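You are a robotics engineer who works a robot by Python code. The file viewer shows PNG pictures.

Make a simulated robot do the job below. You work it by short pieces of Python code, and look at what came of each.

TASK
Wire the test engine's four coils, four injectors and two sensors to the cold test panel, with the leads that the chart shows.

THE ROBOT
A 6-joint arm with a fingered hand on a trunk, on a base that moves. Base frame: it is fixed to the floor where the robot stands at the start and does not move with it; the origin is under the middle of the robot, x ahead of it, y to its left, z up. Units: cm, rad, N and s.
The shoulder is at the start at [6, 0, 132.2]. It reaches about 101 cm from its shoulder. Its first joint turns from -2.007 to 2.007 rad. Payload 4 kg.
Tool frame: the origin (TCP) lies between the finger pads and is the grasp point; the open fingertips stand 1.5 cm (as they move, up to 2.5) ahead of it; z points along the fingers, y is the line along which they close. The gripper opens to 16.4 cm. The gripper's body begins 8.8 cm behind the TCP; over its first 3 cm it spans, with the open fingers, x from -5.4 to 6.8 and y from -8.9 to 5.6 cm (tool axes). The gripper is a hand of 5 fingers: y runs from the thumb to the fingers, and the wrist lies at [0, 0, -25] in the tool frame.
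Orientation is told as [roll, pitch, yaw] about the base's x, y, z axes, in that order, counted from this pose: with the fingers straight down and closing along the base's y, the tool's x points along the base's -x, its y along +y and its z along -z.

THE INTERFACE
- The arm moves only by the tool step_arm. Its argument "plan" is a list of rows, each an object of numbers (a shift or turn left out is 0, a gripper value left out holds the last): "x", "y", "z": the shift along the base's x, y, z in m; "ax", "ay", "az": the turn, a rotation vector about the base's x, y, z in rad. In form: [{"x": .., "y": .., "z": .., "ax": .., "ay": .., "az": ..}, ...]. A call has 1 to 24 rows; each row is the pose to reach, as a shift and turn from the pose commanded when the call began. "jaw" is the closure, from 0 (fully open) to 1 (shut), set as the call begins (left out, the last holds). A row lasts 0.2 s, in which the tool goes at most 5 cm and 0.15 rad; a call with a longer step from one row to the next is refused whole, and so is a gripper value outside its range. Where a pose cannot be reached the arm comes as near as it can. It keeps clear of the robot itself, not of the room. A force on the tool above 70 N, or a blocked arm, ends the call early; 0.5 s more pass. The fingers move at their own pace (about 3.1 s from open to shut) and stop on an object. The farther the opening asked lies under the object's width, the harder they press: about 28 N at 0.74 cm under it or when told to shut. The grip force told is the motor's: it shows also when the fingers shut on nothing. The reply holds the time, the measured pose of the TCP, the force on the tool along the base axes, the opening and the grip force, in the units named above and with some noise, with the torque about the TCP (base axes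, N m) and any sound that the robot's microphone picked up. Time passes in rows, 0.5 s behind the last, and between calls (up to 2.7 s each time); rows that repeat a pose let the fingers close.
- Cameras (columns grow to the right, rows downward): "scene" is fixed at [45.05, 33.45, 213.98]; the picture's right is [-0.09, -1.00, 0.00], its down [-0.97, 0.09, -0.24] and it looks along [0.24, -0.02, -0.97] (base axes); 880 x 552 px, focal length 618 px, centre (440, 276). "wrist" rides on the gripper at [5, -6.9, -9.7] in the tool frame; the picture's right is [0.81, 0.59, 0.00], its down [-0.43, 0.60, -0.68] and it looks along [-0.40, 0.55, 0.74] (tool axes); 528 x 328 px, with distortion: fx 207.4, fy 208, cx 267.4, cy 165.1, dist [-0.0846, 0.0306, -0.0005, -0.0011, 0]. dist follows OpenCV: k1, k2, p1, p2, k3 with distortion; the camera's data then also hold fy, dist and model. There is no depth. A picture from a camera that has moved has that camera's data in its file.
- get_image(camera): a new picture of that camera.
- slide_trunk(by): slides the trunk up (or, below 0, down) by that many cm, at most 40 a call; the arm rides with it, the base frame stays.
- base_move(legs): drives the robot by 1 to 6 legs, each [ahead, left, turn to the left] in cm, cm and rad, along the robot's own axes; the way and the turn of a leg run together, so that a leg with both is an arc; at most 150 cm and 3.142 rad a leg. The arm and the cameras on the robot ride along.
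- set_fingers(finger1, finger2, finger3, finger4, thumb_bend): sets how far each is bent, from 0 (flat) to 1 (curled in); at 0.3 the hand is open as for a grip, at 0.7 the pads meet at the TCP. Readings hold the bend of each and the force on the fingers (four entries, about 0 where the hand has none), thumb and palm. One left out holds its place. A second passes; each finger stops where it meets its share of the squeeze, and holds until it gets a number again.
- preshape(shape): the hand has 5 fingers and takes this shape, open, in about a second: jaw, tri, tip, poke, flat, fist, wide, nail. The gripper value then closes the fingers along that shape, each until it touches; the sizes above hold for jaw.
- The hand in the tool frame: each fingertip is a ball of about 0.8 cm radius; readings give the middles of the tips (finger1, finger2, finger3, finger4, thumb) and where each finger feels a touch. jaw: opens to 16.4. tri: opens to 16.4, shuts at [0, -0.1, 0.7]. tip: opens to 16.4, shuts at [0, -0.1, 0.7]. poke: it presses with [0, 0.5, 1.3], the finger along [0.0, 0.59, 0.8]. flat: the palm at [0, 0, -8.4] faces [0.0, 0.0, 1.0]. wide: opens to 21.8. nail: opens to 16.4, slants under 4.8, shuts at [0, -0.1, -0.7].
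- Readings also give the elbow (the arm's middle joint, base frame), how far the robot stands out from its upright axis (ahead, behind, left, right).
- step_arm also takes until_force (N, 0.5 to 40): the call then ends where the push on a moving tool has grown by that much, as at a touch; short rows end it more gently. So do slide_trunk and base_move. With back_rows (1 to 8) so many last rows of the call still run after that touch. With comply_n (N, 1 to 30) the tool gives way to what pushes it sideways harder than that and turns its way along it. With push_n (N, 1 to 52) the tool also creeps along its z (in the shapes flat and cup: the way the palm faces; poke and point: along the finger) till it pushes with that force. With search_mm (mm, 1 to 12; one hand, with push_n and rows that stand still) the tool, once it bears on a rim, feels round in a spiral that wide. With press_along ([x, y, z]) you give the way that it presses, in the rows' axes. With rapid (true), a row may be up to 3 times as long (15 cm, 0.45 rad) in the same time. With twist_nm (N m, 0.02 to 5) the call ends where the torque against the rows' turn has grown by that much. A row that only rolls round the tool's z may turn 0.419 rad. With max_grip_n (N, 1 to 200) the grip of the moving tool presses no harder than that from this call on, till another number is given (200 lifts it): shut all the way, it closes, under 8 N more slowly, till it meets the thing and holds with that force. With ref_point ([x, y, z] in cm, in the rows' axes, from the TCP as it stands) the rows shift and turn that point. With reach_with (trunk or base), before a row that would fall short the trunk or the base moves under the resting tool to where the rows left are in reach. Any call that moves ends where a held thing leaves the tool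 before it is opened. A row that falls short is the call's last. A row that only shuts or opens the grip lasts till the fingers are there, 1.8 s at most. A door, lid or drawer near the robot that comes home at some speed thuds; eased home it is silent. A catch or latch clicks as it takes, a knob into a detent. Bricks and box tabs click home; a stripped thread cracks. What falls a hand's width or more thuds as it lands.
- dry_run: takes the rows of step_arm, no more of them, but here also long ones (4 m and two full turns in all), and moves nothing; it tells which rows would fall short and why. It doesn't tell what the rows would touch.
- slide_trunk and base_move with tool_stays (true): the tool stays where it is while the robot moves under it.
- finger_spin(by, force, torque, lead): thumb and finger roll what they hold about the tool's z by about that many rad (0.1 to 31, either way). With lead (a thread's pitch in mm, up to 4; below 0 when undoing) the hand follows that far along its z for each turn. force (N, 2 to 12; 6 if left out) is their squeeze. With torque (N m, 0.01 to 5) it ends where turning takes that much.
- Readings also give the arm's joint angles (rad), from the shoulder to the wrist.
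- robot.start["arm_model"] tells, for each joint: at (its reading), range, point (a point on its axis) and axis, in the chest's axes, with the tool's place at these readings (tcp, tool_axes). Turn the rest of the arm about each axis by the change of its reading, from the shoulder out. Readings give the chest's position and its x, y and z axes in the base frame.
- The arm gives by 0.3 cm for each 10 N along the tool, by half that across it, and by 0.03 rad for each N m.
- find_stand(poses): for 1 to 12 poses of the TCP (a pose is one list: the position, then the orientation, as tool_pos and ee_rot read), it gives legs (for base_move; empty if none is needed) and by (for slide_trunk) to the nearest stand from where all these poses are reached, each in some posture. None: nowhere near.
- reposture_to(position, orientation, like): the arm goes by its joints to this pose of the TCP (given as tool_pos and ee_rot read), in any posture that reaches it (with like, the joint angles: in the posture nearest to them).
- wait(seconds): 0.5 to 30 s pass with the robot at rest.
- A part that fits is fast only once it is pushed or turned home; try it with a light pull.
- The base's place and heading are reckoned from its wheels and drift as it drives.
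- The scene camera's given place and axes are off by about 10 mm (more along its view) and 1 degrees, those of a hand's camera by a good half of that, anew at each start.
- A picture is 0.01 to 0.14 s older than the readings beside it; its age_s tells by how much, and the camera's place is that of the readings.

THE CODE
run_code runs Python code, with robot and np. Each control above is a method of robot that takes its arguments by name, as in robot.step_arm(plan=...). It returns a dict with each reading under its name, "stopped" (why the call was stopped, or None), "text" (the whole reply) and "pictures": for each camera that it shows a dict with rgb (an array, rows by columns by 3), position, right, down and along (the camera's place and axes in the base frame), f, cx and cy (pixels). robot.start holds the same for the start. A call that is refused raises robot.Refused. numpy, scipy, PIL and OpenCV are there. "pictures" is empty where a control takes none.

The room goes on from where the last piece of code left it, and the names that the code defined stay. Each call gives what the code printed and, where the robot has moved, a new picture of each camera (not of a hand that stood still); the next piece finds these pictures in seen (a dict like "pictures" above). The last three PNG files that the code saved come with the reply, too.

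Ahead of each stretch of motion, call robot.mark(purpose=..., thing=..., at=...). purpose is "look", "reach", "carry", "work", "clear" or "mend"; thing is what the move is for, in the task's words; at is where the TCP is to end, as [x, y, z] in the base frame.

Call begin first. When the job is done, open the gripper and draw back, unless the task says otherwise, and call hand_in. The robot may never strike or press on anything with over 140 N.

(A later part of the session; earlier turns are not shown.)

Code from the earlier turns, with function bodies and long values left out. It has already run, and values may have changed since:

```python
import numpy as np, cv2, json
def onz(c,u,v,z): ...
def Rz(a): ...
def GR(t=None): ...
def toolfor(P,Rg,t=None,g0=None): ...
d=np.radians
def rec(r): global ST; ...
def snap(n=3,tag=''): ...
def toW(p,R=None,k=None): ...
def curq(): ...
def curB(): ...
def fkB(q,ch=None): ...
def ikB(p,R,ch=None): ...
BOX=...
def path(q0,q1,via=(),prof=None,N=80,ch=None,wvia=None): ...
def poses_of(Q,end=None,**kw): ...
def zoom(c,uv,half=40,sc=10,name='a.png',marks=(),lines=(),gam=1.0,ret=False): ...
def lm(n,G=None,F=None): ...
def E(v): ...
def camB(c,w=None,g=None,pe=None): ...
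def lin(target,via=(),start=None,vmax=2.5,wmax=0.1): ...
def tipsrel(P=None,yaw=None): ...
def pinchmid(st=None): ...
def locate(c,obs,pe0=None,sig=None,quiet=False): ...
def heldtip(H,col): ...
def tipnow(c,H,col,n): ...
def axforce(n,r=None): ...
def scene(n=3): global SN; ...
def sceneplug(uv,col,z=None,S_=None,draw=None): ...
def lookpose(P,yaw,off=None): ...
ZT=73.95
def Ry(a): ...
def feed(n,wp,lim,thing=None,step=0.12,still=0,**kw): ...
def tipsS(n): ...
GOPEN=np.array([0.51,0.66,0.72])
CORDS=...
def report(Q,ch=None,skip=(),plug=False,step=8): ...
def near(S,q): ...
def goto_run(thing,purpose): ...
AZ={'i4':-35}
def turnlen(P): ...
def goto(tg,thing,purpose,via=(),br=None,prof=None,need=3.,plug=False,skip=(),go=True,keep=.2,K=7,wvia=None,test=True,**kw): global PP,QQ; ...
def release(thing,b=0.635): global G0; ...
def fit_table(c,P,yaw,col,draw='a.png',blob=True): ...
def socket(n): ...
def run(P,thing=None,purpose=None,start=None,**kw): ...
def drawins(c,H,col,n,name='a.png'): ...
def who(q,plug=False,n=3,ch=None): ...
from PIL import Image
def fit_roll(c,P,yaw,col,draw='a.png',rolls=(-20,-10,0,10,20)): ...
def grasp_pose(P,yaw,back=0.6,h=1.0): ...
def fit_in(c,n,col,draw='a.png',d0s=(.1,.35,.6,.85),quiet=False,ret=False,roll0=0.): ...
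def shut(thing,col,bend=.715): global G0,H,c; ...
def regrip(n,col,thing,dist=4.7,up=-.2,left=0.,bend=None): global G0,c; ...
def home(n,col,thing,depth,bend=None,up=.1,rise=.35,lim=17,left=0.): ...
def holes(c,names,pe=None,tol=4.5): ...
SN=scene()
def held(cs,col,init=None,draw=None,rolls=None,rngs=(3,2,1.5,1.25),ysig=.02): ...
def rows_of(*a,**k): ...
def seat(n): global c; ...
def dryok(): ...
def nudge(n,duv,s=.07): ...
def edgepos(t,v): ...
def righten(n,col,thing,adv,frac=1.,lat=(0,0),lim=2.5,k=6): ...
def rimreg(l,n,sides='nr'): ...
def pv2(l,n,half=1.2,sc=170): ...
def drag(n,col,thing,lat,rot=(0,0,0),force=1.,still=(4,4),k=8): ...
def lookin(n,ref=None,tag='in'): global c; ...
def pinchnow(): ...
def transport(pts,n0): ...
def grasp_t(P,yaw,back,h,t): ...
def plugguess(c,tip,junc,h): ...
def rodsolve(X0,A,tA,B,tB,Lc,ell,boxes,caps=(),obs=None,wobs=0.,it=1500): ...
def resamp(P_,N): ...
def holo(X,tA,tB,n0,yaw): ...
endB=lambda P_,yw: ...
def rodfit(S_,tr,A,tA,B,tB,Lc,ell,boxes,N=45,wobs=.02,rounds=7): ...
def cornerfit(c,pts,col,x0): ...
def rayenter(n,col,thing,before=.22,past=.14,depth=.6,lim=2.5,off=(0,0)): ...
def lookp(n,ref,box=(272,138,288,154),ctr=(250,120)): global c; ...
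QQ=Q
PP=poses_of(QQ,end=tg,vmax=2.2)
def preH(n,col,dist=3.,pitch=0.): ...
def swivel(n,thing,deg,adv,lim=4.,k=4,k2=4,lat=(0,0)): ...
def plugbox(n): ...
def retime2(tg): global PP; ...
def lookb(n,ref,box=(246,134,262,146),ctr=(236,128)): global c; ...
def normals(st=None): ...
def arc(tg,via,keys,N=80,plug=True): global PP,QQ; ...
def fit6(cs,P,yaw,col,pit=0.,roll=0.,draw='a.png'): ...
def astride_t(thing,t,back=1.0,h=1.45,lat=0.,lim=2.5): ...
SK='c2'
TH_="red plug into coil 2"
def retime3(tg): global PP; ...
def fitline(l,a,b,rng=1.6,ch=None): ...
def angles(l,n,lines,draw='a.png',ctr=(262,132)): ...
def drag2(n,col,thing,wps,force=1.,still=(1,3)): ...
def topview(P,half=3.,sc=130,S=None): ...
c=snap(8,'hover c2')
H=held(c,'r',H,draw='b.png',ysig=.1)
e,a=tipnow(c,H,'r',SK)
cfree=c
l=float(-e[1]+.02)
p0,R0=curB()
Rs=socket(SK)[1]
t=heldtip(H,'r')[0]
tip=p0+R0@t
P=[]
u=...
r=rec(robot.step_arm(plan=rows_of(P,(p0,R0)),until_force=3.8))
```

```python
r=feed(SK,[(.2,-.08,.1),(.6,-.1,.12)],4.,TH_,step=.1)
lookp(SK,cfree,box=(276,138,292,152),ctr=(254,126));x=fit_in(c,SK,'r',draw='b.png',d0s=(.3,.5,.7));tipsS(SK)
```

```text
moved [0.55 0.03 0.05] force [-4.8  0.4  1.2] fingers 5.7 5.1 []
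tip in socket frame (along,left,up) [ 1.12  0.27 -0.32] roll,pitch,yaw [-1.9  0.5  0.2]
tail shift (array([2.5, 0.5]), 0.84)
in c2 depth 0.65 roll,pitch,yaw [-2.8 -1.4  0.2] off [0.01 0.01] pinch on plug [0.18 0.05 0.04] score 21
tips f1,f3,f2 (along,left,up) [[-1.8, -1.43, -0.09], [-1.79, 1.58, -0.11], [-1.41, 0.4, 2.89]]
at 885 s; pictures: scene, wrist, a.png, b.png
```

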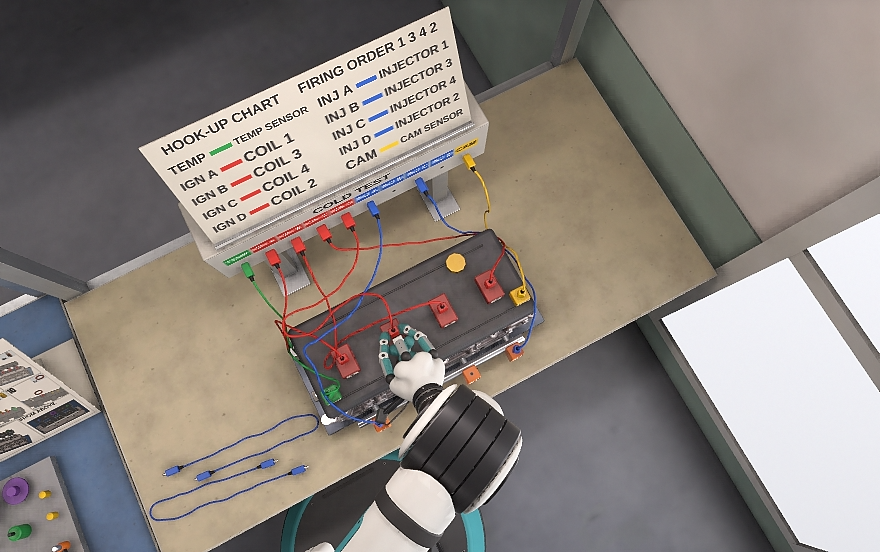

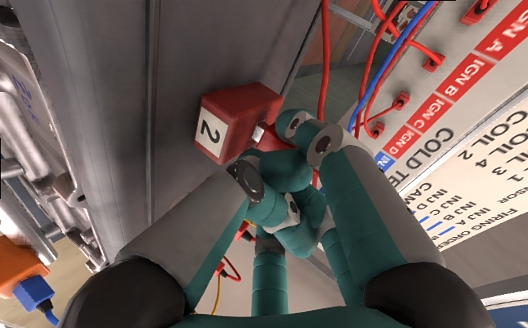

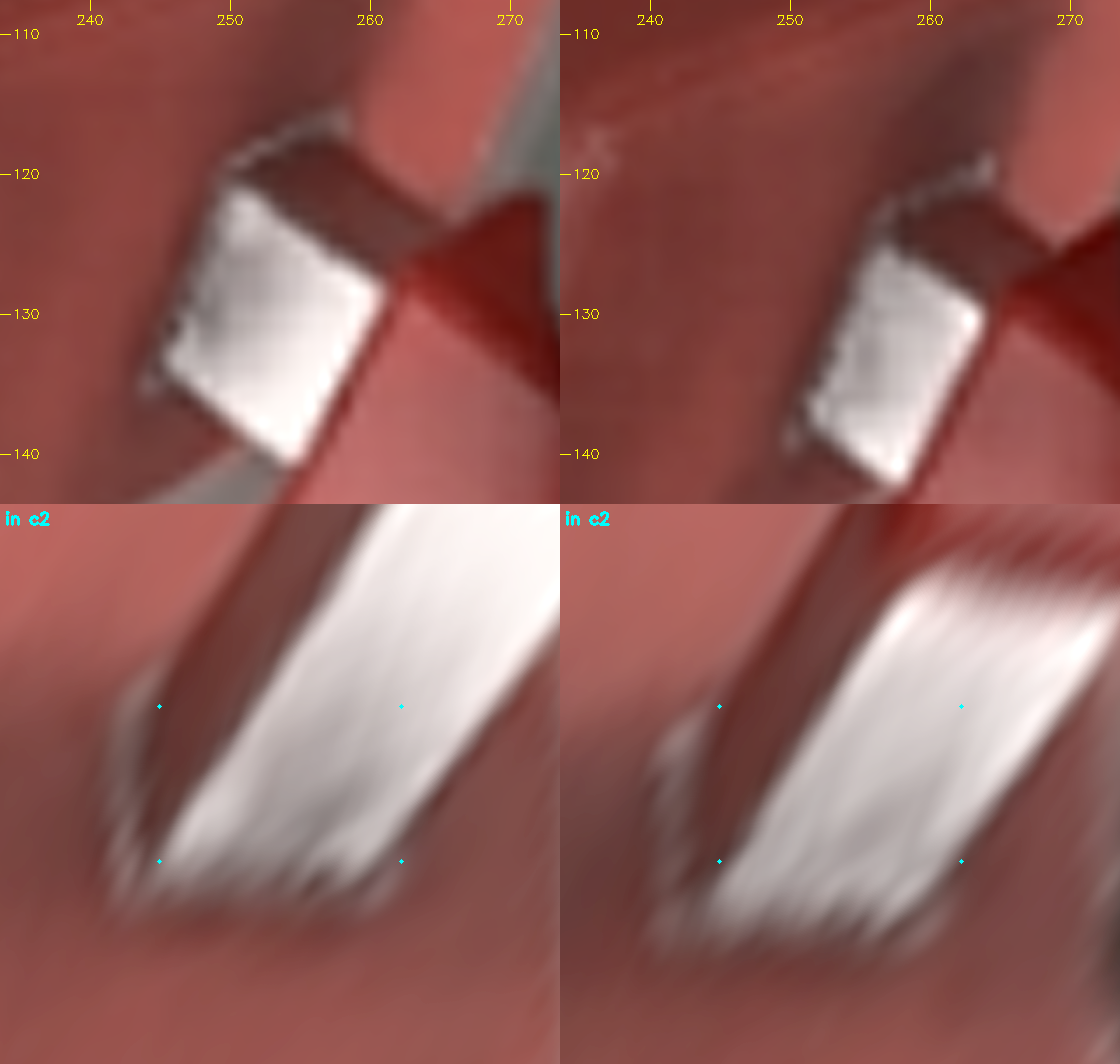

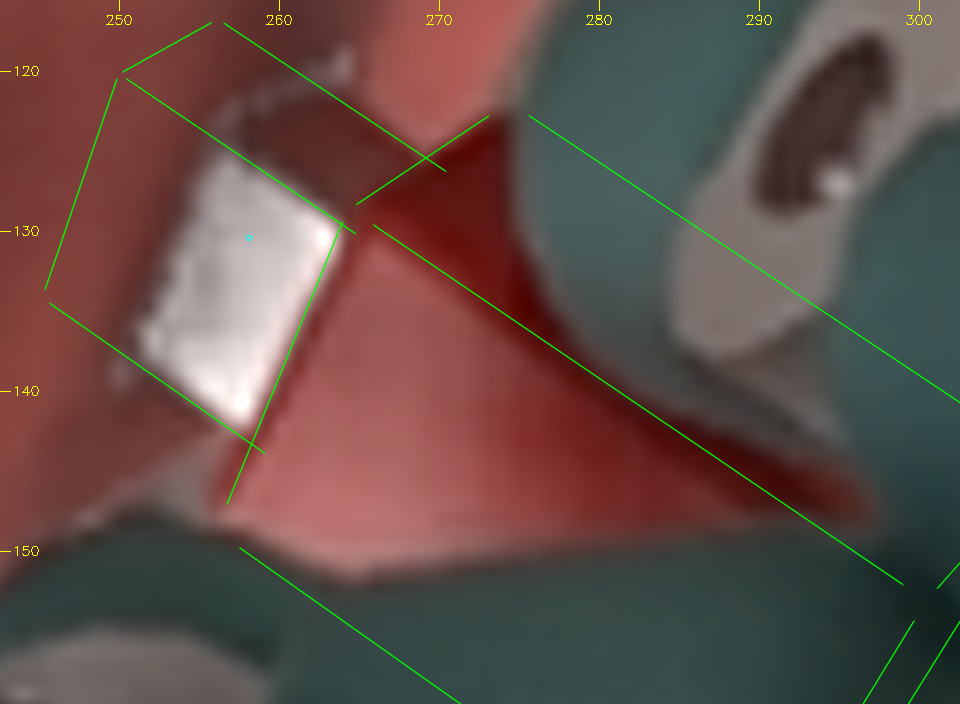

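```python
cam=camB(c,pe=c['pe']);S_,Rs=socket(SK);v=S_-cam['position'];v/=np.linalg.norm(v);print((Rs.T@v).round(2))
c['pe']=c['pe'].copy();c['pe'][:3]+=-v*.42;tipsS(SK)
q=regrip(SK,'r',TH_,dist=4.8,up=-.02,left=-.1)
x=fit_in(c,SK,'r',draw='b.png',d0s=(.4,.6,.8));print(ST['finger forces'],ST['bend'])
scene(8);Image.fromarray(np.hstack([topview(lm(n)+[0,0,z],3.6,72) for n,z in(('c2',4.),('c3',2.8))])).save('c.png')
```

```text
[ 0.32  0.52 -0.79]
tips f1,f3,f2 (along,left,up) [[-1.93, -1.65, 0.24], [-1.92, 1.36, 0.22], [-1.54, 0.19, 3.22]]
!! bends [0.59, 0.82, 0.6, 0.9, 1.0]
in c2 depth 0.68 roll,pitch,yaw [-0.5 -2.9 -1.9] off [0.01 0.01] pinch on plug [ 0.04 -0.24  0.42] score 23
[0.1, 0.1, 0.0, 0.0, 0.0, 0.1] [0.59, 0.82, 0.6, 0.9, 1.0]
at 887 s; pictures: scene, wrist, b.png, c.png
```

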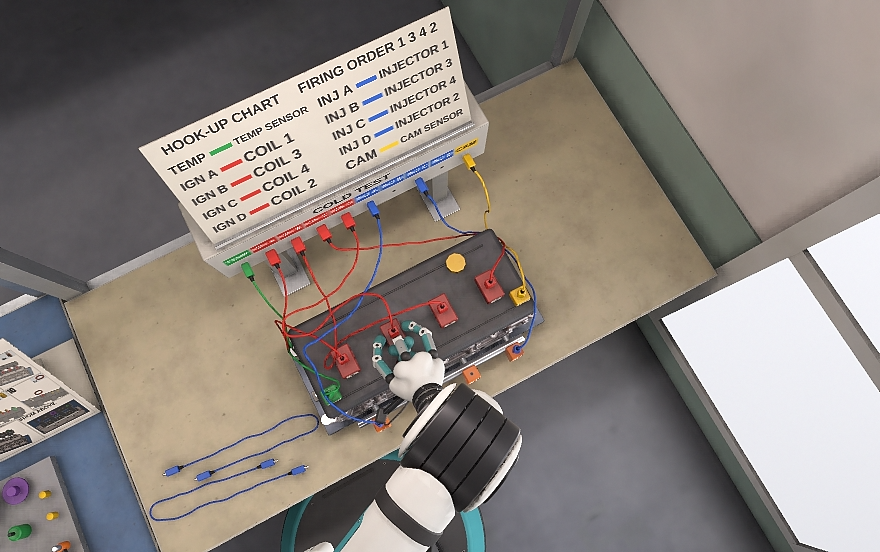

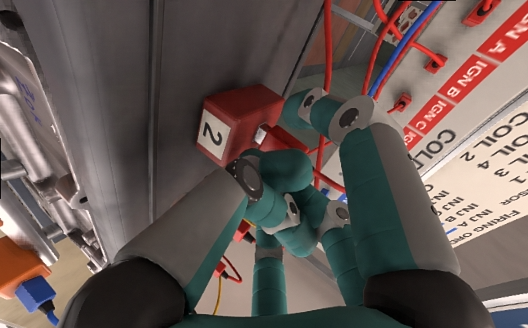

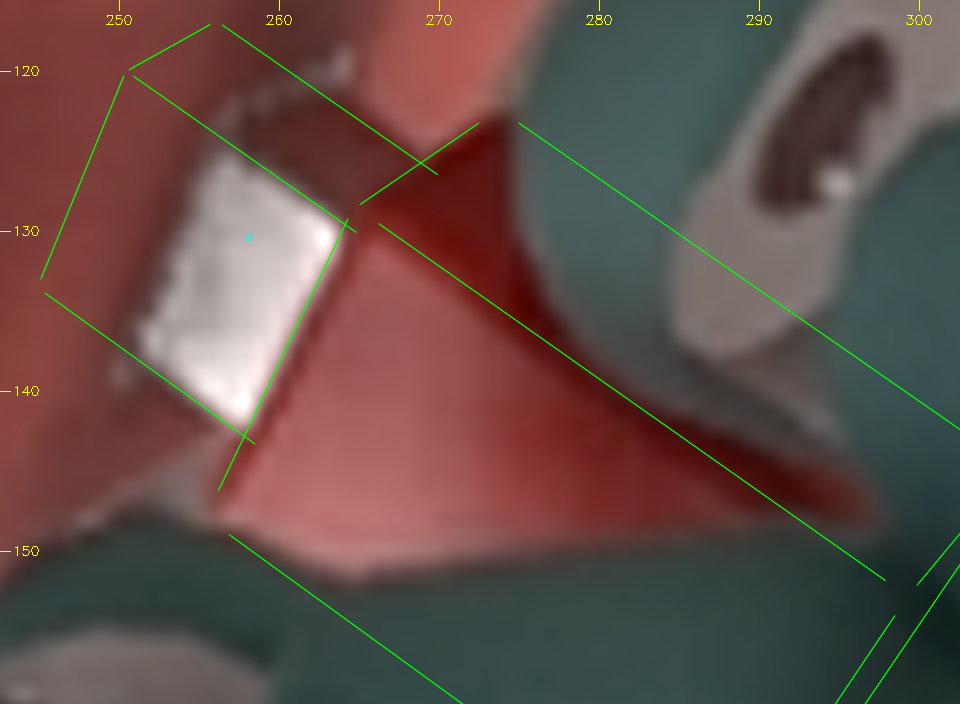

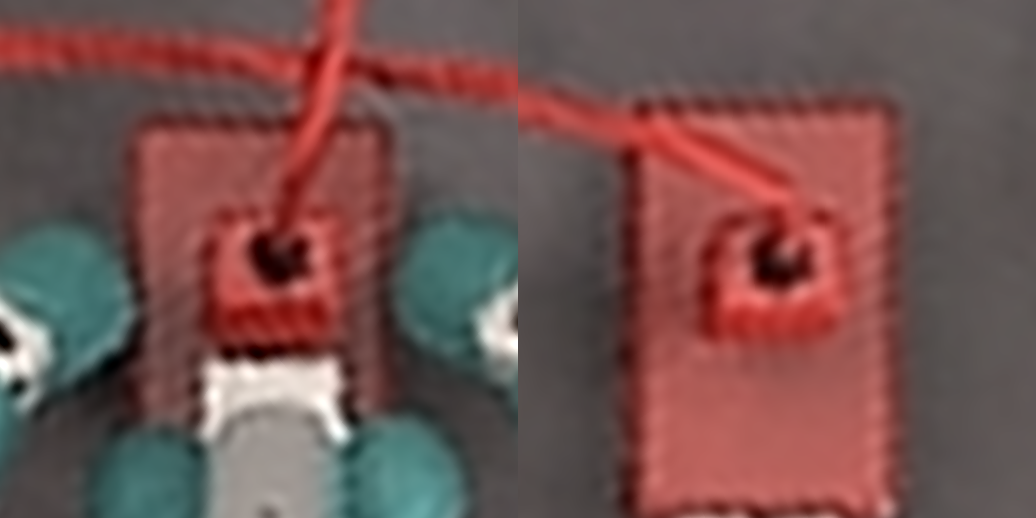

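```python
pe=c['pe'];p,R=toolfor(S_+Rs@[-4.8,0.,-.05],Rs,g0=GOPEN);tg=(p-pe[:3],E(pe[3:]).T@R)
r=run(lin(tg,vmax=1.5,wmax=.08),TH_,"work");q=tipsS(SK);c=snap(3,'behind '+SK);c['pe']=pe
x=fit_in(c,SK,'r',draw='a.png',d0s=(.4,.6,.8))
if abs(x[2])<d(7) and abs(x[3])<d(7) and x[0]>.4:
    ok=home(SK,'r',TH_,.6,up=.2,left=-.05,rise=.25);print(ok);seat(SK);x=fit_in(c,SK,'r',draw=None,d0s=(.8,1.,1.2));tipsS(SK)
```

```text
tips f1,f3,f2 (along,left,up) [[-4.79, -2.49, 0.14], [-4.77, 2.27, 0.23], [-4.37, 0.17, 2.79]]
behind c2 depth 0.62 roll,pitch,yaw [-2.3  1.2 -1.8] off [-0.03  0.06] pinch on plug [-2.76 -0.24  0.02] score 54
tips f1,f3,f2 (along,left,up) [[-4.33, -1.15, 0.47], [-4.4, 1.07, 0.42], [-4.35, 0.18, 2.8]]
[0.0, 0.2]
gap 0.26 rest 0.62 -0.01 -0.17
moved [ 1.07 -0.12 -0.06] force [-0.6 -2.3  0.8] fingers 3.2 0.0 ['heard: snap', 'stopped in row 14: the force on the tool changed by as much as was asked; the commanded po']
True
home c2 depth 1.40 roll,pitch,yaw [-2.7 -0.7 -1.3] off [-0.03  0.05] pinch on plug [-2.29 -0.21  0.31] score 41
tips f1,f3,f2 (along,left,up) [[-3.52, -1.26, 0.29], [-3.49, 1.01, 0.31], [-3.28, 0.06, 2.74]]
at 892 s; pictures: scene, wrist, a.png, b.png
```

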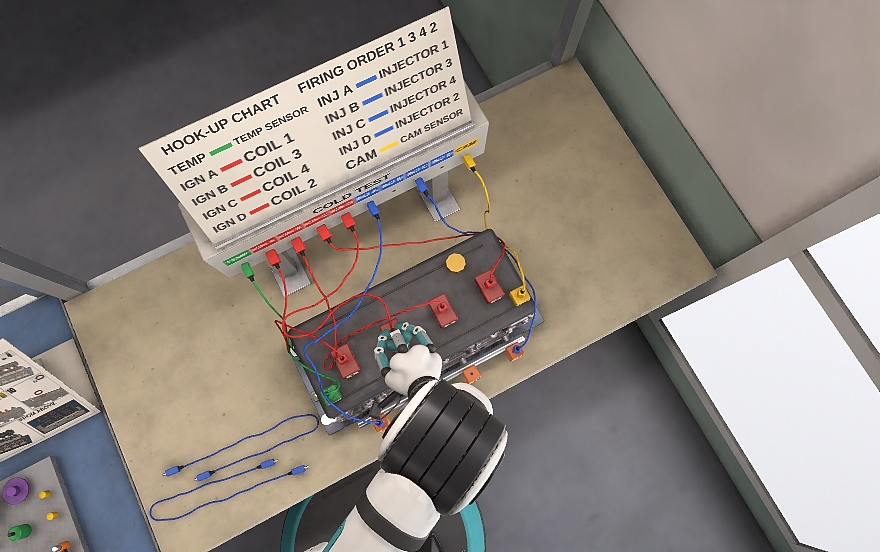

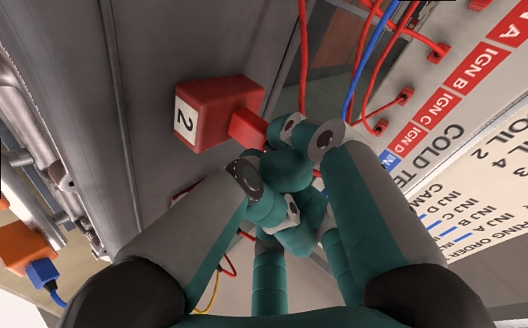

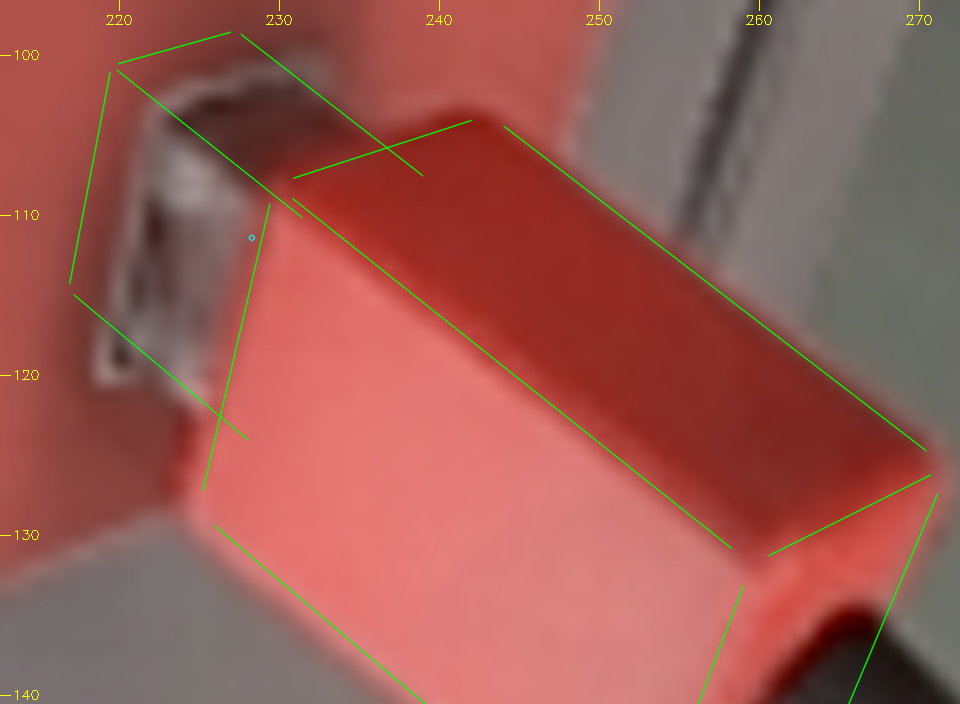

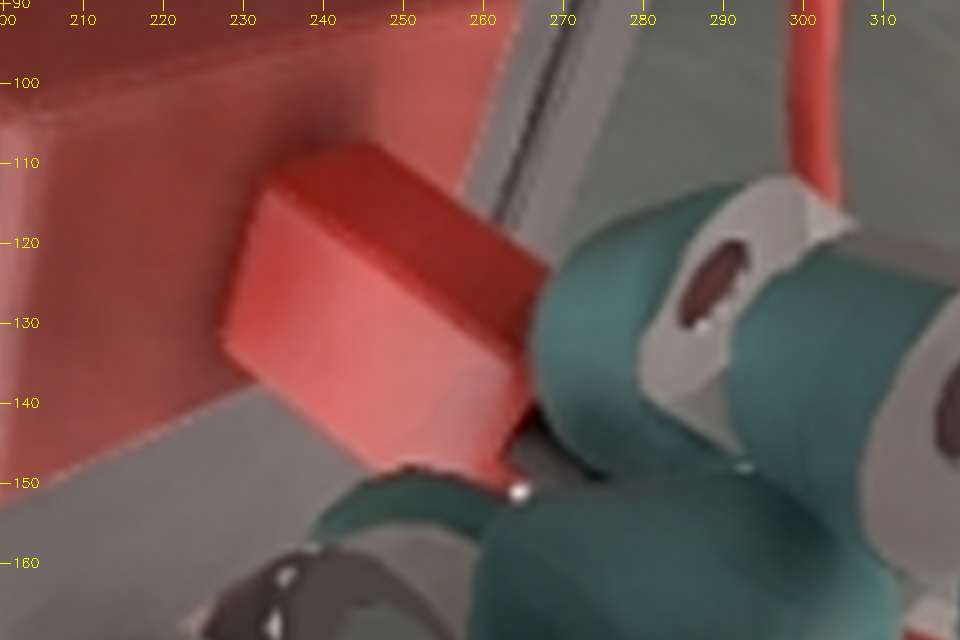

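```python
release(TH_,.635);scene()
s=lm('c2');BOX['plc2']=(s+[-.7,-.9,0],s+[.7,.9,2.8]);BOX['btc2']=(s+[-.45,-.45,2.8],s+[.45,.45,4.2])
CORDS['C2']=np.array([s+[0,0,4],s+[1.5,0,7.5]]+[onz(SN,u,v,z) for u,v,z in [(378,298,105),(355,298,104.5),(335,318,103),(305,337,100),(285,332,97),(292,315,100),(325,303,101),(352,272,103),(356,235,104.5)]])
print(CORDS['C2'].round(0).tolist())
PLUG,PYAW=sceneplug((203,476),'b');sceneplug((172,470),'b');sceneplug((267,464),'b');sceneplug((299,470),'b')
WHAT="blue plug for injector 3";S_,Rs=socket('c2');p0=pinchnow();tg=toolfor(*lookpose(PLUG,PYAW));print([q.round(2) for q in ikB(*tg)])
goto(tg,WHAT,"reach",via=[p0+Rs@[-2.,0,3.],np.array([70,20,110.]),np.array([73,42,108.]),np.array([70,58,92.])],br=0,test=False,prof=[(.15,.02),(.85,.97)])
ok=retime3(tg)
```

```text
fingers [0.0, 0.0, 0.0, 0.0, 0.1, 0.1] []
[[74.0, 13.0, 100.0], [76.0, 13.0, 104.0], [80.0, 13.0, 105.0], [82.0, 17.0, 104.0], [81.0, 22.0, 103.0], [81.0, 29.0, 100.0], [84.0, 32.0, 97.0], [86.0, 29.0, 100.0], [85.0, 22.0, 101.0], [87.0, 15.0, 103.0], [93.0, 11.0, 104.0]]
scene plug [69.17 64.25 74.75] yaw 86
scene plug [73.33 69.88 74.75] yaw 84
scene plug [65.02 50.92 74.75] yaw -98
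scene plug [60.64 45.51 74.75] yaw -98
[array([-0.01,  1.58,  1.79,  1.94,  0.7 ,  0.27]), array([-0.01,  1.58,  1.79, -1.2 , -0.7 , -2.87])]
min clear 0.48 at 0 (sphere 0), margin 0.14, min|j6| 0.01, rows 23
[74, 13, 100]:0.5 [73, 14, 104]:1.3 [75, 19, 107]:2.9 [76, 31, 107]:2.9 [74, 41, 105]:6.8 [73, 49, 103]:12.8 [71, 55, 97]:16.5 [72, 58, 89]:9.2 [69, 60, 80]:4.6
[ 1.13  1.15  2.05 -1.07 -0.95  0.55] -> [-0.01  1.58  1.79  1.94  0.7   0.27] turn [2.46, 2.14]
23 rows, min|j6| 0.048 every row is in reach
at 893 s; pictures: scene, wrist
```

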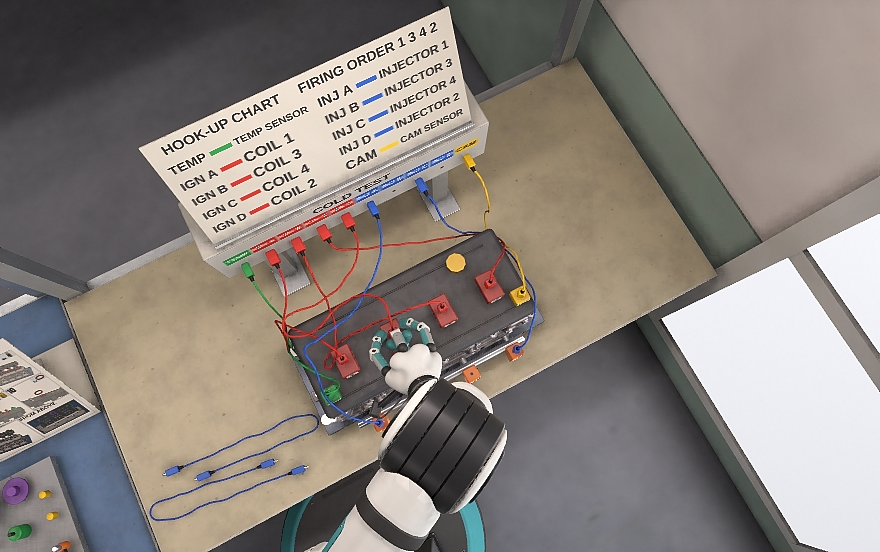

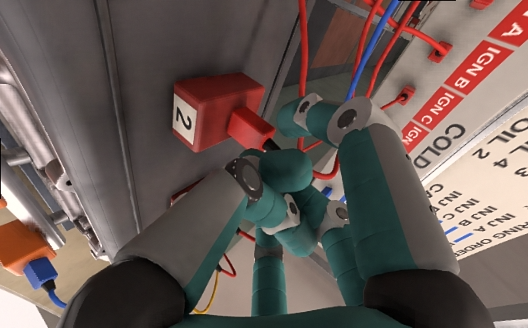

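```python
p,R=curB();p1=p+Rs@[-2.5,0,2.8];q=near(ikB(p1,R),curq());print(q.round(2),who(q))
r=run(lin((p1,R),vmax=2.5),TH_,"clear")
goto(tg,WHAT,"reach",via=[np.array([72,19,108.]),np.array([74,42,107.]),np.array([70,58,92.])],br=0,test=False,prof=[(.1,.02),(.85,.97)])
if retime3(tg):
    goto_run(WHAT,"reach");c=snap(4,'look B1');PLUG,PYAW=fit_table(c,PLUG,PYAW,'b',draw=None);P_,Y_,R_=fit_roll(c,PLUG,PYAW,'b',draw='a.png',rolls=(-30,-15,0,15,30))
```

```text
[ 1.2   1.08  2.13 -1.13 -0.95  0.54] [(2.2, 'btc2', 0), (2.5, 'C2', 0), (3.0, 'plc2', 0)]
min clear 2.36 at 0 (sphere 0), margin 0.14, min|j6| 0.01, rows 23
[72, 13, 103]:2.4 [74, 17, 107]:3.0 [77, 23, 107]:2.9 [77, 35, 107]:3.4 [73, 44, 107]:10.8 [72, 51, 102]:16.4 [71, 56, 94]:16.1 [71, 59, 88]:8.6 [69, 60, 80]:4.6
[ 1.2   1.08  2.14 -1.14 -0.95  0.54] -> [-0.01  1.58  1.79  1.95  0.7   0.27] turn [2.44, 2.14]
24 rows, min|j6| 0.048 every row is in reach
at [0.   1.58 1.8  1.94 0.7  0.26] off [-0.1  -0.19 -0.13] fingers 0.0 0.0 []
flat fit [69.23 64.08 74.59] yaw 85.3 n 66 med 0.27
table fit [69.34 64.03] yaw 85.0 n 100 med 0.09
fit [69.34 64.02] yaw,roll [85.  -0.4] score 70
at 900 s; pictures: scene, wrist, a.png
```

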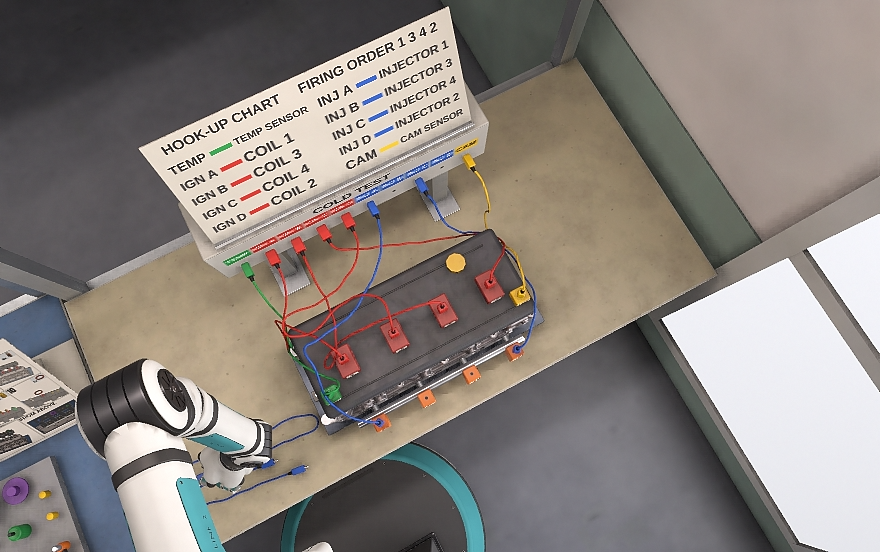

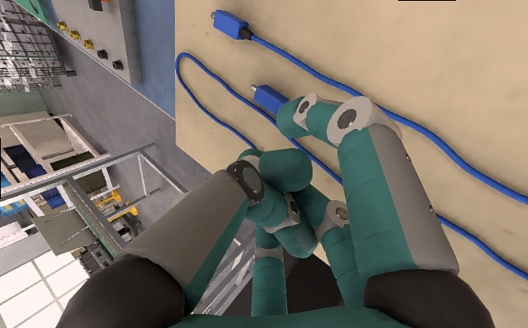

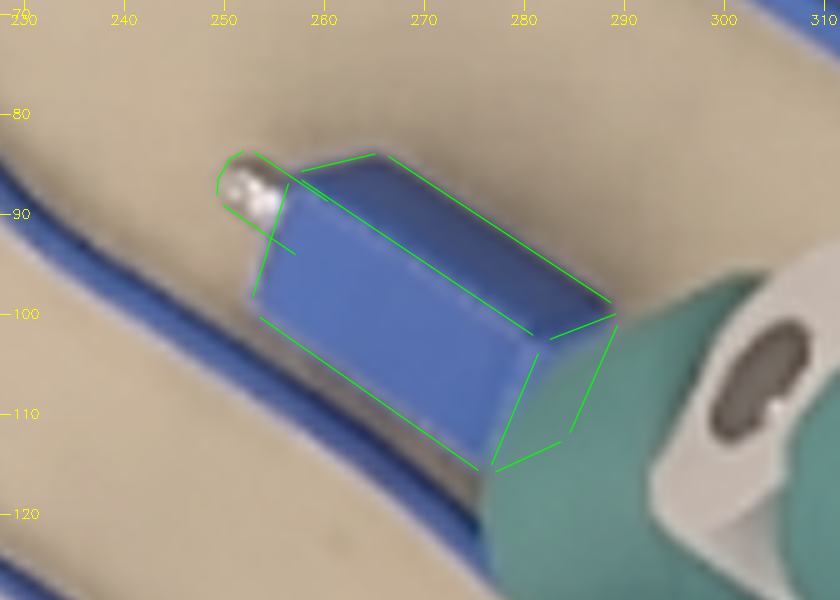

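```python
cam=camB(c);print([((onz(cam,*uv,ZT+.18)-PLUG)@Rz(PYAW)).round(2).tolist() for uv in [(240,97.3),(255,107),(265,114),(273,120.5)]])
```

```text
[[3.54, 1.95, -0.6], [1.58, 1.87, -0.6], [0.33, 1.86, -0.6], [-0.68, 1.93, -0.6]]
at 900 s; pictures: none, as the robot has not moved
```

```python
def astride_r(thing,back=1.0,h=1.15,roll=0.,lat=0.):
    Pc=PLUG+Rz(PYAW)@[0,lat,0];p1,R1=grasp_pose(Pc,PYAW,back,h=h);ctr=np.array([Pc[0],Pc[1],ZT+h]);Q=E(Rz(PYAW)[:,0]*d(roll));p1,R1=ctr+Q@(p1-ctr),Q@R1
    r=run(lin((p1,R1),via=[p1+Rz(PYAW)@[-0.6,0,1.5]],vmax=1.8),thing,"reach");q=tipsrel();print(ST['finger forces'][:4]);return q
q=astride_r(WHAT,back=1.0,h=1.18,roll=3.,lat=-.1)
if max(ST['finger forces'][0],ST['finger forces'][2])<.35 and q[:,2].max()<1.45 and q[:,2].min()>.95 and abs(q[:,1].mean())<.4:
    shut(WHAT,'b');print(normals());H=held(c,'b',H,draw='a.png',rolls=(0,-8),ysig=.06)
```

```text
tips f1,f3 (fwd,left,above table) [[-0.78, -2.18, 1.32], [-0.81, 1.98, 1.58]]
[0.0, 0.1, 0.0, 0.0]
at 901 s; pictures: scene, wrist
```

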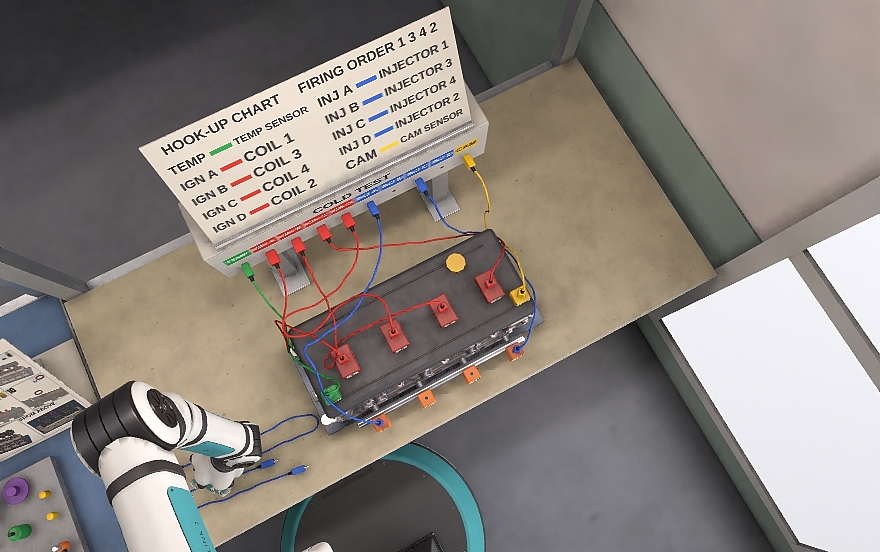

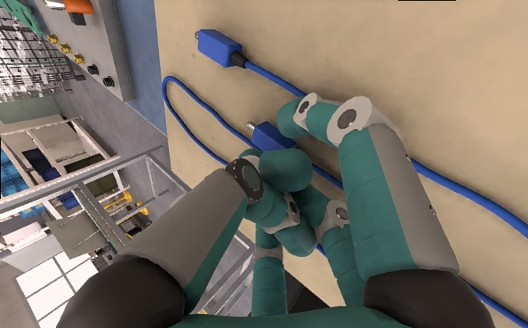

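```python
print(ST['finger forces'],axforce('c2').round(1))
p,R=curB();r=run([(p+Rz(PYAW)@[-.12,0,-.22],R)],WHAT,"reach");q=tipsrel();print(ST['finger forces'])
if max(ST['finger forces'][0],ST['finger forces'][2])<.35 and q[:,2].max()<1.45 and q[:,2].min()>.93 and abs(q[:,1].mean())<.4:
    shut(WHAT,'b');print(normals());H=held(c,'b',H,draw='a.png',rolls=(0,-8),ysig=.06)
```

```text
[0.0, 0.1, 0.0, 0.0, 0.0, 0.0] [-0.4  0.1 -0.4]
tips f1,f3 (fwd,left,above table) [[-0.86, -2.3, 1.02], [-0.9, 1.85, 1.27]]
[0.0, 0.0, 0.0, 0.0, 0.1, 0.1]
bend [0.66, 0.66] fingers [5.3, 0.0, 5.5, 0.0]
tips f1,f3 (fwd,left,above table) [[-0.6, -1.37, 1.15], [-0.61, 1.26, 1.27]]
held: centre [ 0.7  -0.01 -0.34] roll,pitch,yaw [-2.1  1.4  0.1] sd [2.  2.4 1.7] tip [ 3.   -0.01 -0.39] score 35
([[0.03, 0.56, -0.09], [0.12, -0.59, -0.03]], np.float64(2.63))
held: centre [ 0.83  0.2  -0.62] roll,pitch,yaw [-2.3  1.7 -0.1] tip [ 3.13  0.2  -0.69] score 36
at 903 s; pictures: scene, wrist, a.png
```

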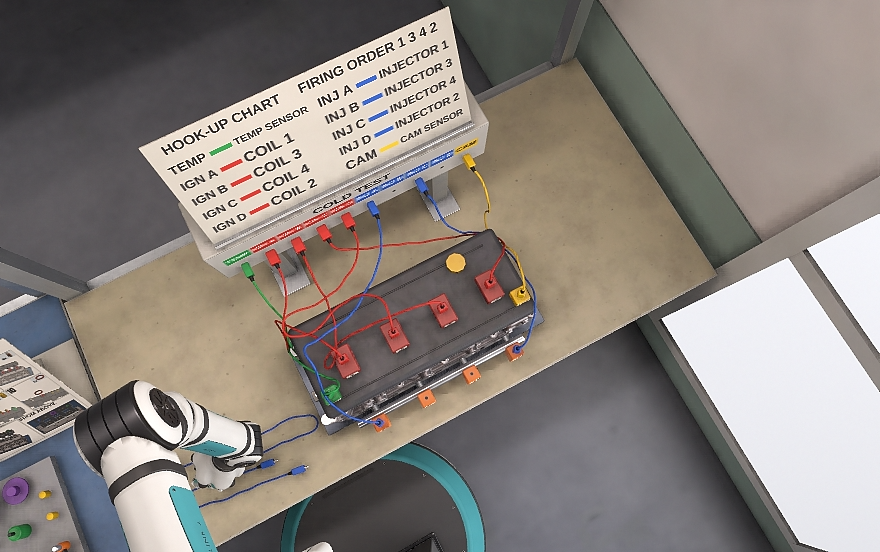

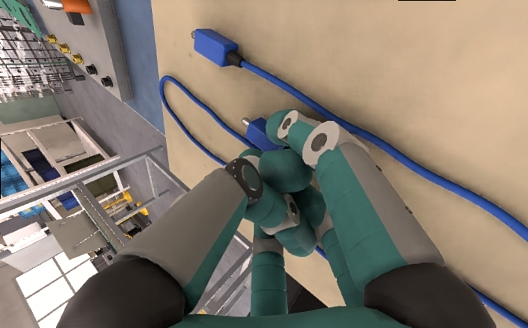

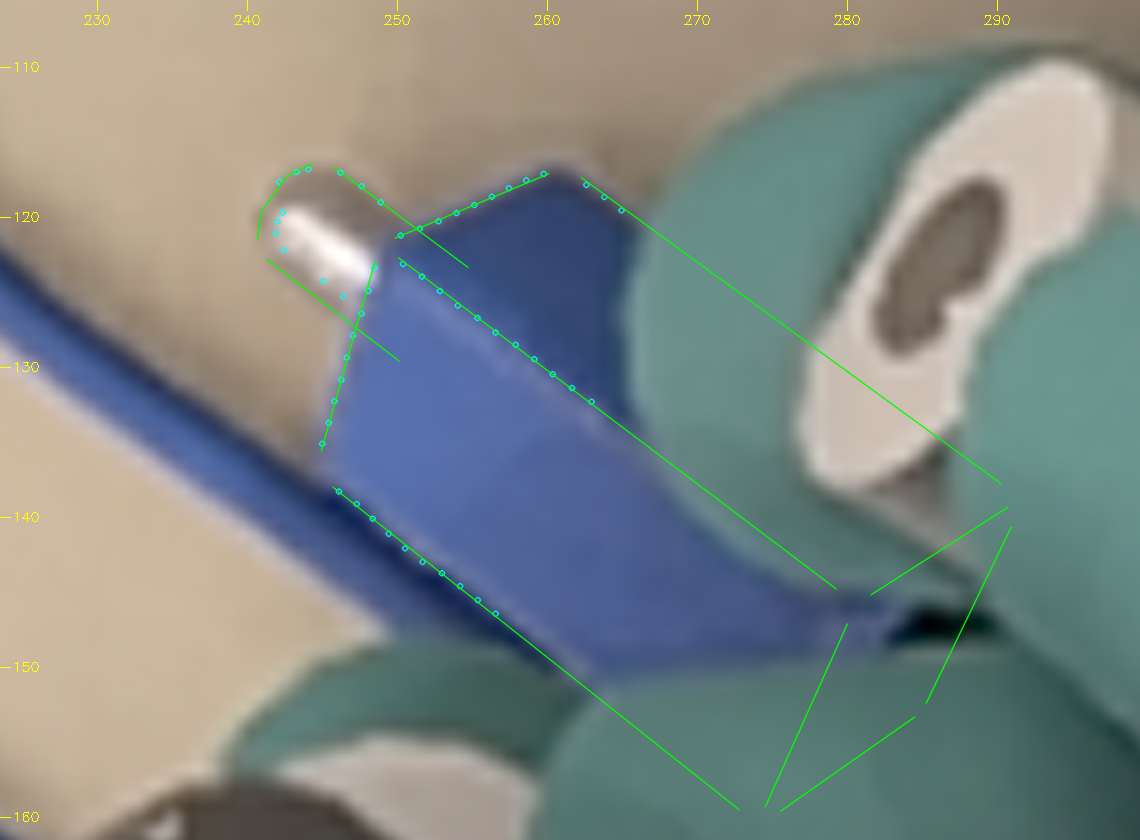

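```python
SK='i3';AZ['i3']=-8;TH_="blue plug into injector 3";S_,Rs=socket(SK);p0=pinchnow();tg=preH(SK,'b',3.);print([q.round(2) for q in ikB(*tg)])
goto(tg,TH_,"carry",via=[p0+[.3,-.5,7],np.array([72,54,94.]),np.array([71,36,104.]),np.array([64,17,104.]),S_+[-.3,1.5,11]],br=1,plug=True,test=False,prof=[(.12,.01),(.45,.4),(.85,.97)])
ok=retime3(tg);print(QQ[::10].round(2))
print([np.degrees([np.arctan2(R[1,0],R[0,0]),-np.arcsin(R[2,0])]).round(0).tolist() for R in [fkB(q)[1]@GR() for q in QQ[::10]]])
```

```text
[array([ 1.53,  1.38,  1.79,  1.83,  0.9 , -2.55]), array([ 1.53,  1.38,  1.79, -1.31, -0.9 ,  0.59])]
min clear 0.11 at 0 (sphere 0), margin 0.15, min|j6| 0.01, rows 23
[69, 63, 75]:0.1 [71, 62, 84]:4.3 [73, 56, 92]:12.9 [72, 47, 100]:8.6 [71, 35, 106]:3.8 [68, 26, 107]:2.8 [64, 16, 104]:5.1 [62, 8, 98]:2.9 [60, 3, 91]:3.0
[-0.09  1.7   1.62  1.92  0.7   0.42] -> [ 1.53  1.38  1.79 -1.31 -0.9   0.59] turn [2.36, 2.05]
23 rows, min|j6| 0.032 every row is in reach
[[-0.09  1.7   1.62  1.92  0.7   0.42]
 [-0.08  1.43  1.76  1.42  0.59  0.72]
 [ 0.    1.18  1.88  0.92  0.56  1.02]
 [ 0.08  0.92  2.03  0.36  0.54  1.26]
 [ 0.28  0.69  2.2  -0.06  0.48  1.3 ]
 [ 0.55  0.61  2.34 -0.19  0.17  0.99]
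 [ 0.9   0.73  2.42 -0.23 -0.32  0.58]
 [ 1.21  1.04  2.22 -0.57 -0.68  0.42]
 [ 1.53  1.38  1.79 -1.31 -0.9   0.59]]
[[85.0, -0.0], [100.0, 3.0], [110.0, 8.0], [125.0, 18.0], [135.0, 27.0], [141.0, 38.0], [146.0, 55.0], [163.0, 70.0], [173.0, 88.0]]
at 903 s; pictures: scene, wrist
```

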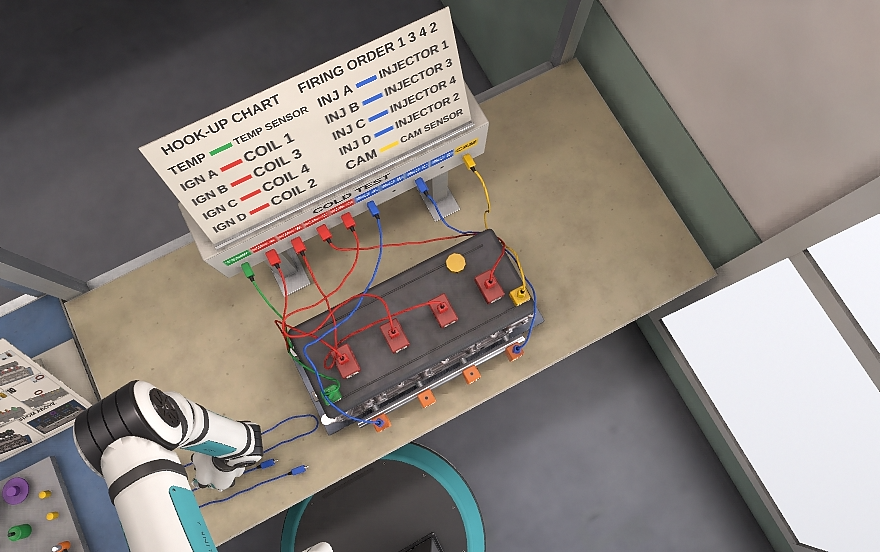

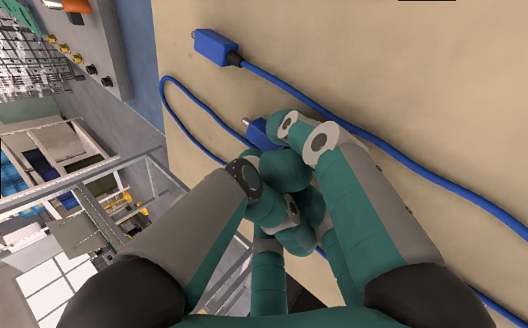

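```python
from scipy.ndimage import gaussian_filter1d
def chain(tg,mids,vias,br,N=80,sm=4.,plug=True,profs=None):
    """mids: [(P,yaw,pitch,branch)]; vias: a list per leg"""
    global QQ,PP
    qs=[curq()]+[ikB(*toolfor(np.array(P,float),Rz(d(y))@Ry(d(pt))))[b] for P,y,pt,b in mids]+[ikB(*tg)[br]];Q=[qs[0]]
    for k in range(len(qs)-1): Q+=list(path(qs[k],qs[k+1],via=vias[k],N=N//(len(qs)-1),prof=profs and profs[k])[1:])
    Q=np.array(Q);Qs=gaussian_filter1d(Q,sm,axis=0,mode='nearest');u=np.linspace(0,1,len(Q));w=np.clip(np.minimum(u,1-u)/.2,0,1)[:,None];Q=Q*(1-w)+Qs*w
    QQ=np.array([np.interp(np.linspace(0,1,81),u,Q[:,j]) for j in range(6)]).T;report(QQ,plug=plug,step=8);PP=poses_of(QQ,end=tg);print([q.round(2).tolist() for q in qs[1:]],'turn',[float(v) for v in turnlen(PP)])
    print([np.degrees([np.arctan2(R[1,0],R[0,0]),-np.arcsin(R[2,0])]).round(0).tolist() for R in [fkB(q)[1]@GR() for q in QQ[::8]]])
print([q.round(2) for q in ikB(*toolfor(np.array([61,37,99.]),Rz(d(195))@Ry(d(25))))])
chain(tg,[([61,37,99.],195,25,0)],[[p0+[0,-.5,7],[67,52,93]],[[59.5,22,102],S_+[-.5,3,12]]],1,profs=[[(.2,.04)],[(.8,.95)]]);print(QQ[::8].round(2))
```

```text
[array([ 0.24,  0.86,  2.4 , -0.96,  0.12,  1.1 ]), array([ 0.24,  0.86,  2.4 ,  2.18, -0.12, -2.04])]
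min clear 0.11 at 0 (sphere 0), margin 0.10, min|j6| 0.01, rows 28
[69, 63, 75]:0.1 [69, 63, 82]:3.6 [68, 59, 88]:9.9 [66, 52, 93]:10.0 [64, 44, 97]:5.2 [62, 36, 99]:4.0 [60, 29, 101]:3.1 [60, 21, 102]:2.6 [60, 13, 100]:2.6 [60, 6, 97]:4.1 [60, 3, 91]:3.3
[[0.24, 0.86, 2.4, -0.96, 0.12, 1.1], [1.53, 1.38, 1.79, -1.31, -0.9, 0.59]] turn [3.13, 2.05]
[[85.0, -0.0], [90.0, -0.0], [100.0, 1.0], [124.0, 8.0], [162.0, 17.0], [-175.0, 27.0], [169.0, 44.0], [150.0, 60.0], [141.0, 74.0], [146.0, 84.0], [173.0, 88.0]]
[[-0.09  1.7   1.62  1.92  0.7   0.42]
 [-0.06  1.51  1.8   1.79  0.67  0.45]
 [ 0.03  1.32  1.94  1.46  0.61  0.53]
 [ 0.09  1.14  2.05  0.88  0.49  0.67]
 [ 0.07  0.98  2.19  0.07  0.32  0.86]
 [ 0.31  0.86  2.38 -0.77  0.09  1.01]
 [ 0.82  0.8   2.47 -1.08 -0.23  0.92]
 [ 1.22  0.86  2.41 -1.18 -0.52  0.78]
 [ 1.42  1.01  2.23 -1.25 -0.72  0.68]
 [ 1.5   1.18  2.01 -1.29 -0.85  0.62]
 [ 1.53  1.38  1.79 -1.31 -0.9   0.59]]
at 903 s; pictures: none, as the robot has not moved
```

```python
def refit(col,a0=(0,-12,-24,12),draw='b.png'):
    global H
    import io,contextlib,re
    mid=pinchmid(c['st']);off=(H[0]-mid)@H[1];off[1]=0;p0=np.degrees(-np.arcsin((GR().T@H[1])[2,0]));best=None
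    for a in a0:
        Rp=GR()@Ry(d(p0+a));s=io.StringIO()
        with contextlib.redirect_stdout(s): h=held(c,col,(mid+Rp@off,Rp),rolls=(0,),ysig=.05)
        sc=float(s.getvalue().split('score')[-1])
        if best is None or sc>best[0]: best=(sc,h)
    H=held(c,col,best[1],draw=draw,rolls=(0,),ysig=.05)
if retime3(tg):
    goto_run(TH_,"carry");c=snap(4,'pre '+SK);refit('b');ob_=holes(c,[SK],tol=7);locate(c,ob_);tipnow(c,H,'b',SK)
    scene();zoom(SN,(310,430),(170,100),3,'c.png')
```

```text
29 rows, min|j6| 0.033 every row is in reach
at [ 1.52  1.38  1.8  -1.3  -0.91  0.58] off [ 0.21  0.28 -0.1 ] fingers 5.2 4.9 []
held: centre [ 0.87  0.2  -0.27] roll,pitch,yaw [ -9.3 -12.6   4.7] tip [3.11 0.39 0.23] score 26
i3 [214.4 105.7] pred [214.5 103.8] area 34 
pose error [ 0.06  0.11 -0.06] [ 0.02 -0.01  0.  ] res [ 0. -0.]
tip in socket frame (along,left,up) [-2.9  -0.35  0.64] roll,pitch,yaw [ -7.  -14.5   3.2]
at 911 s; pictures: scene, wrist, b.png, c.png
```

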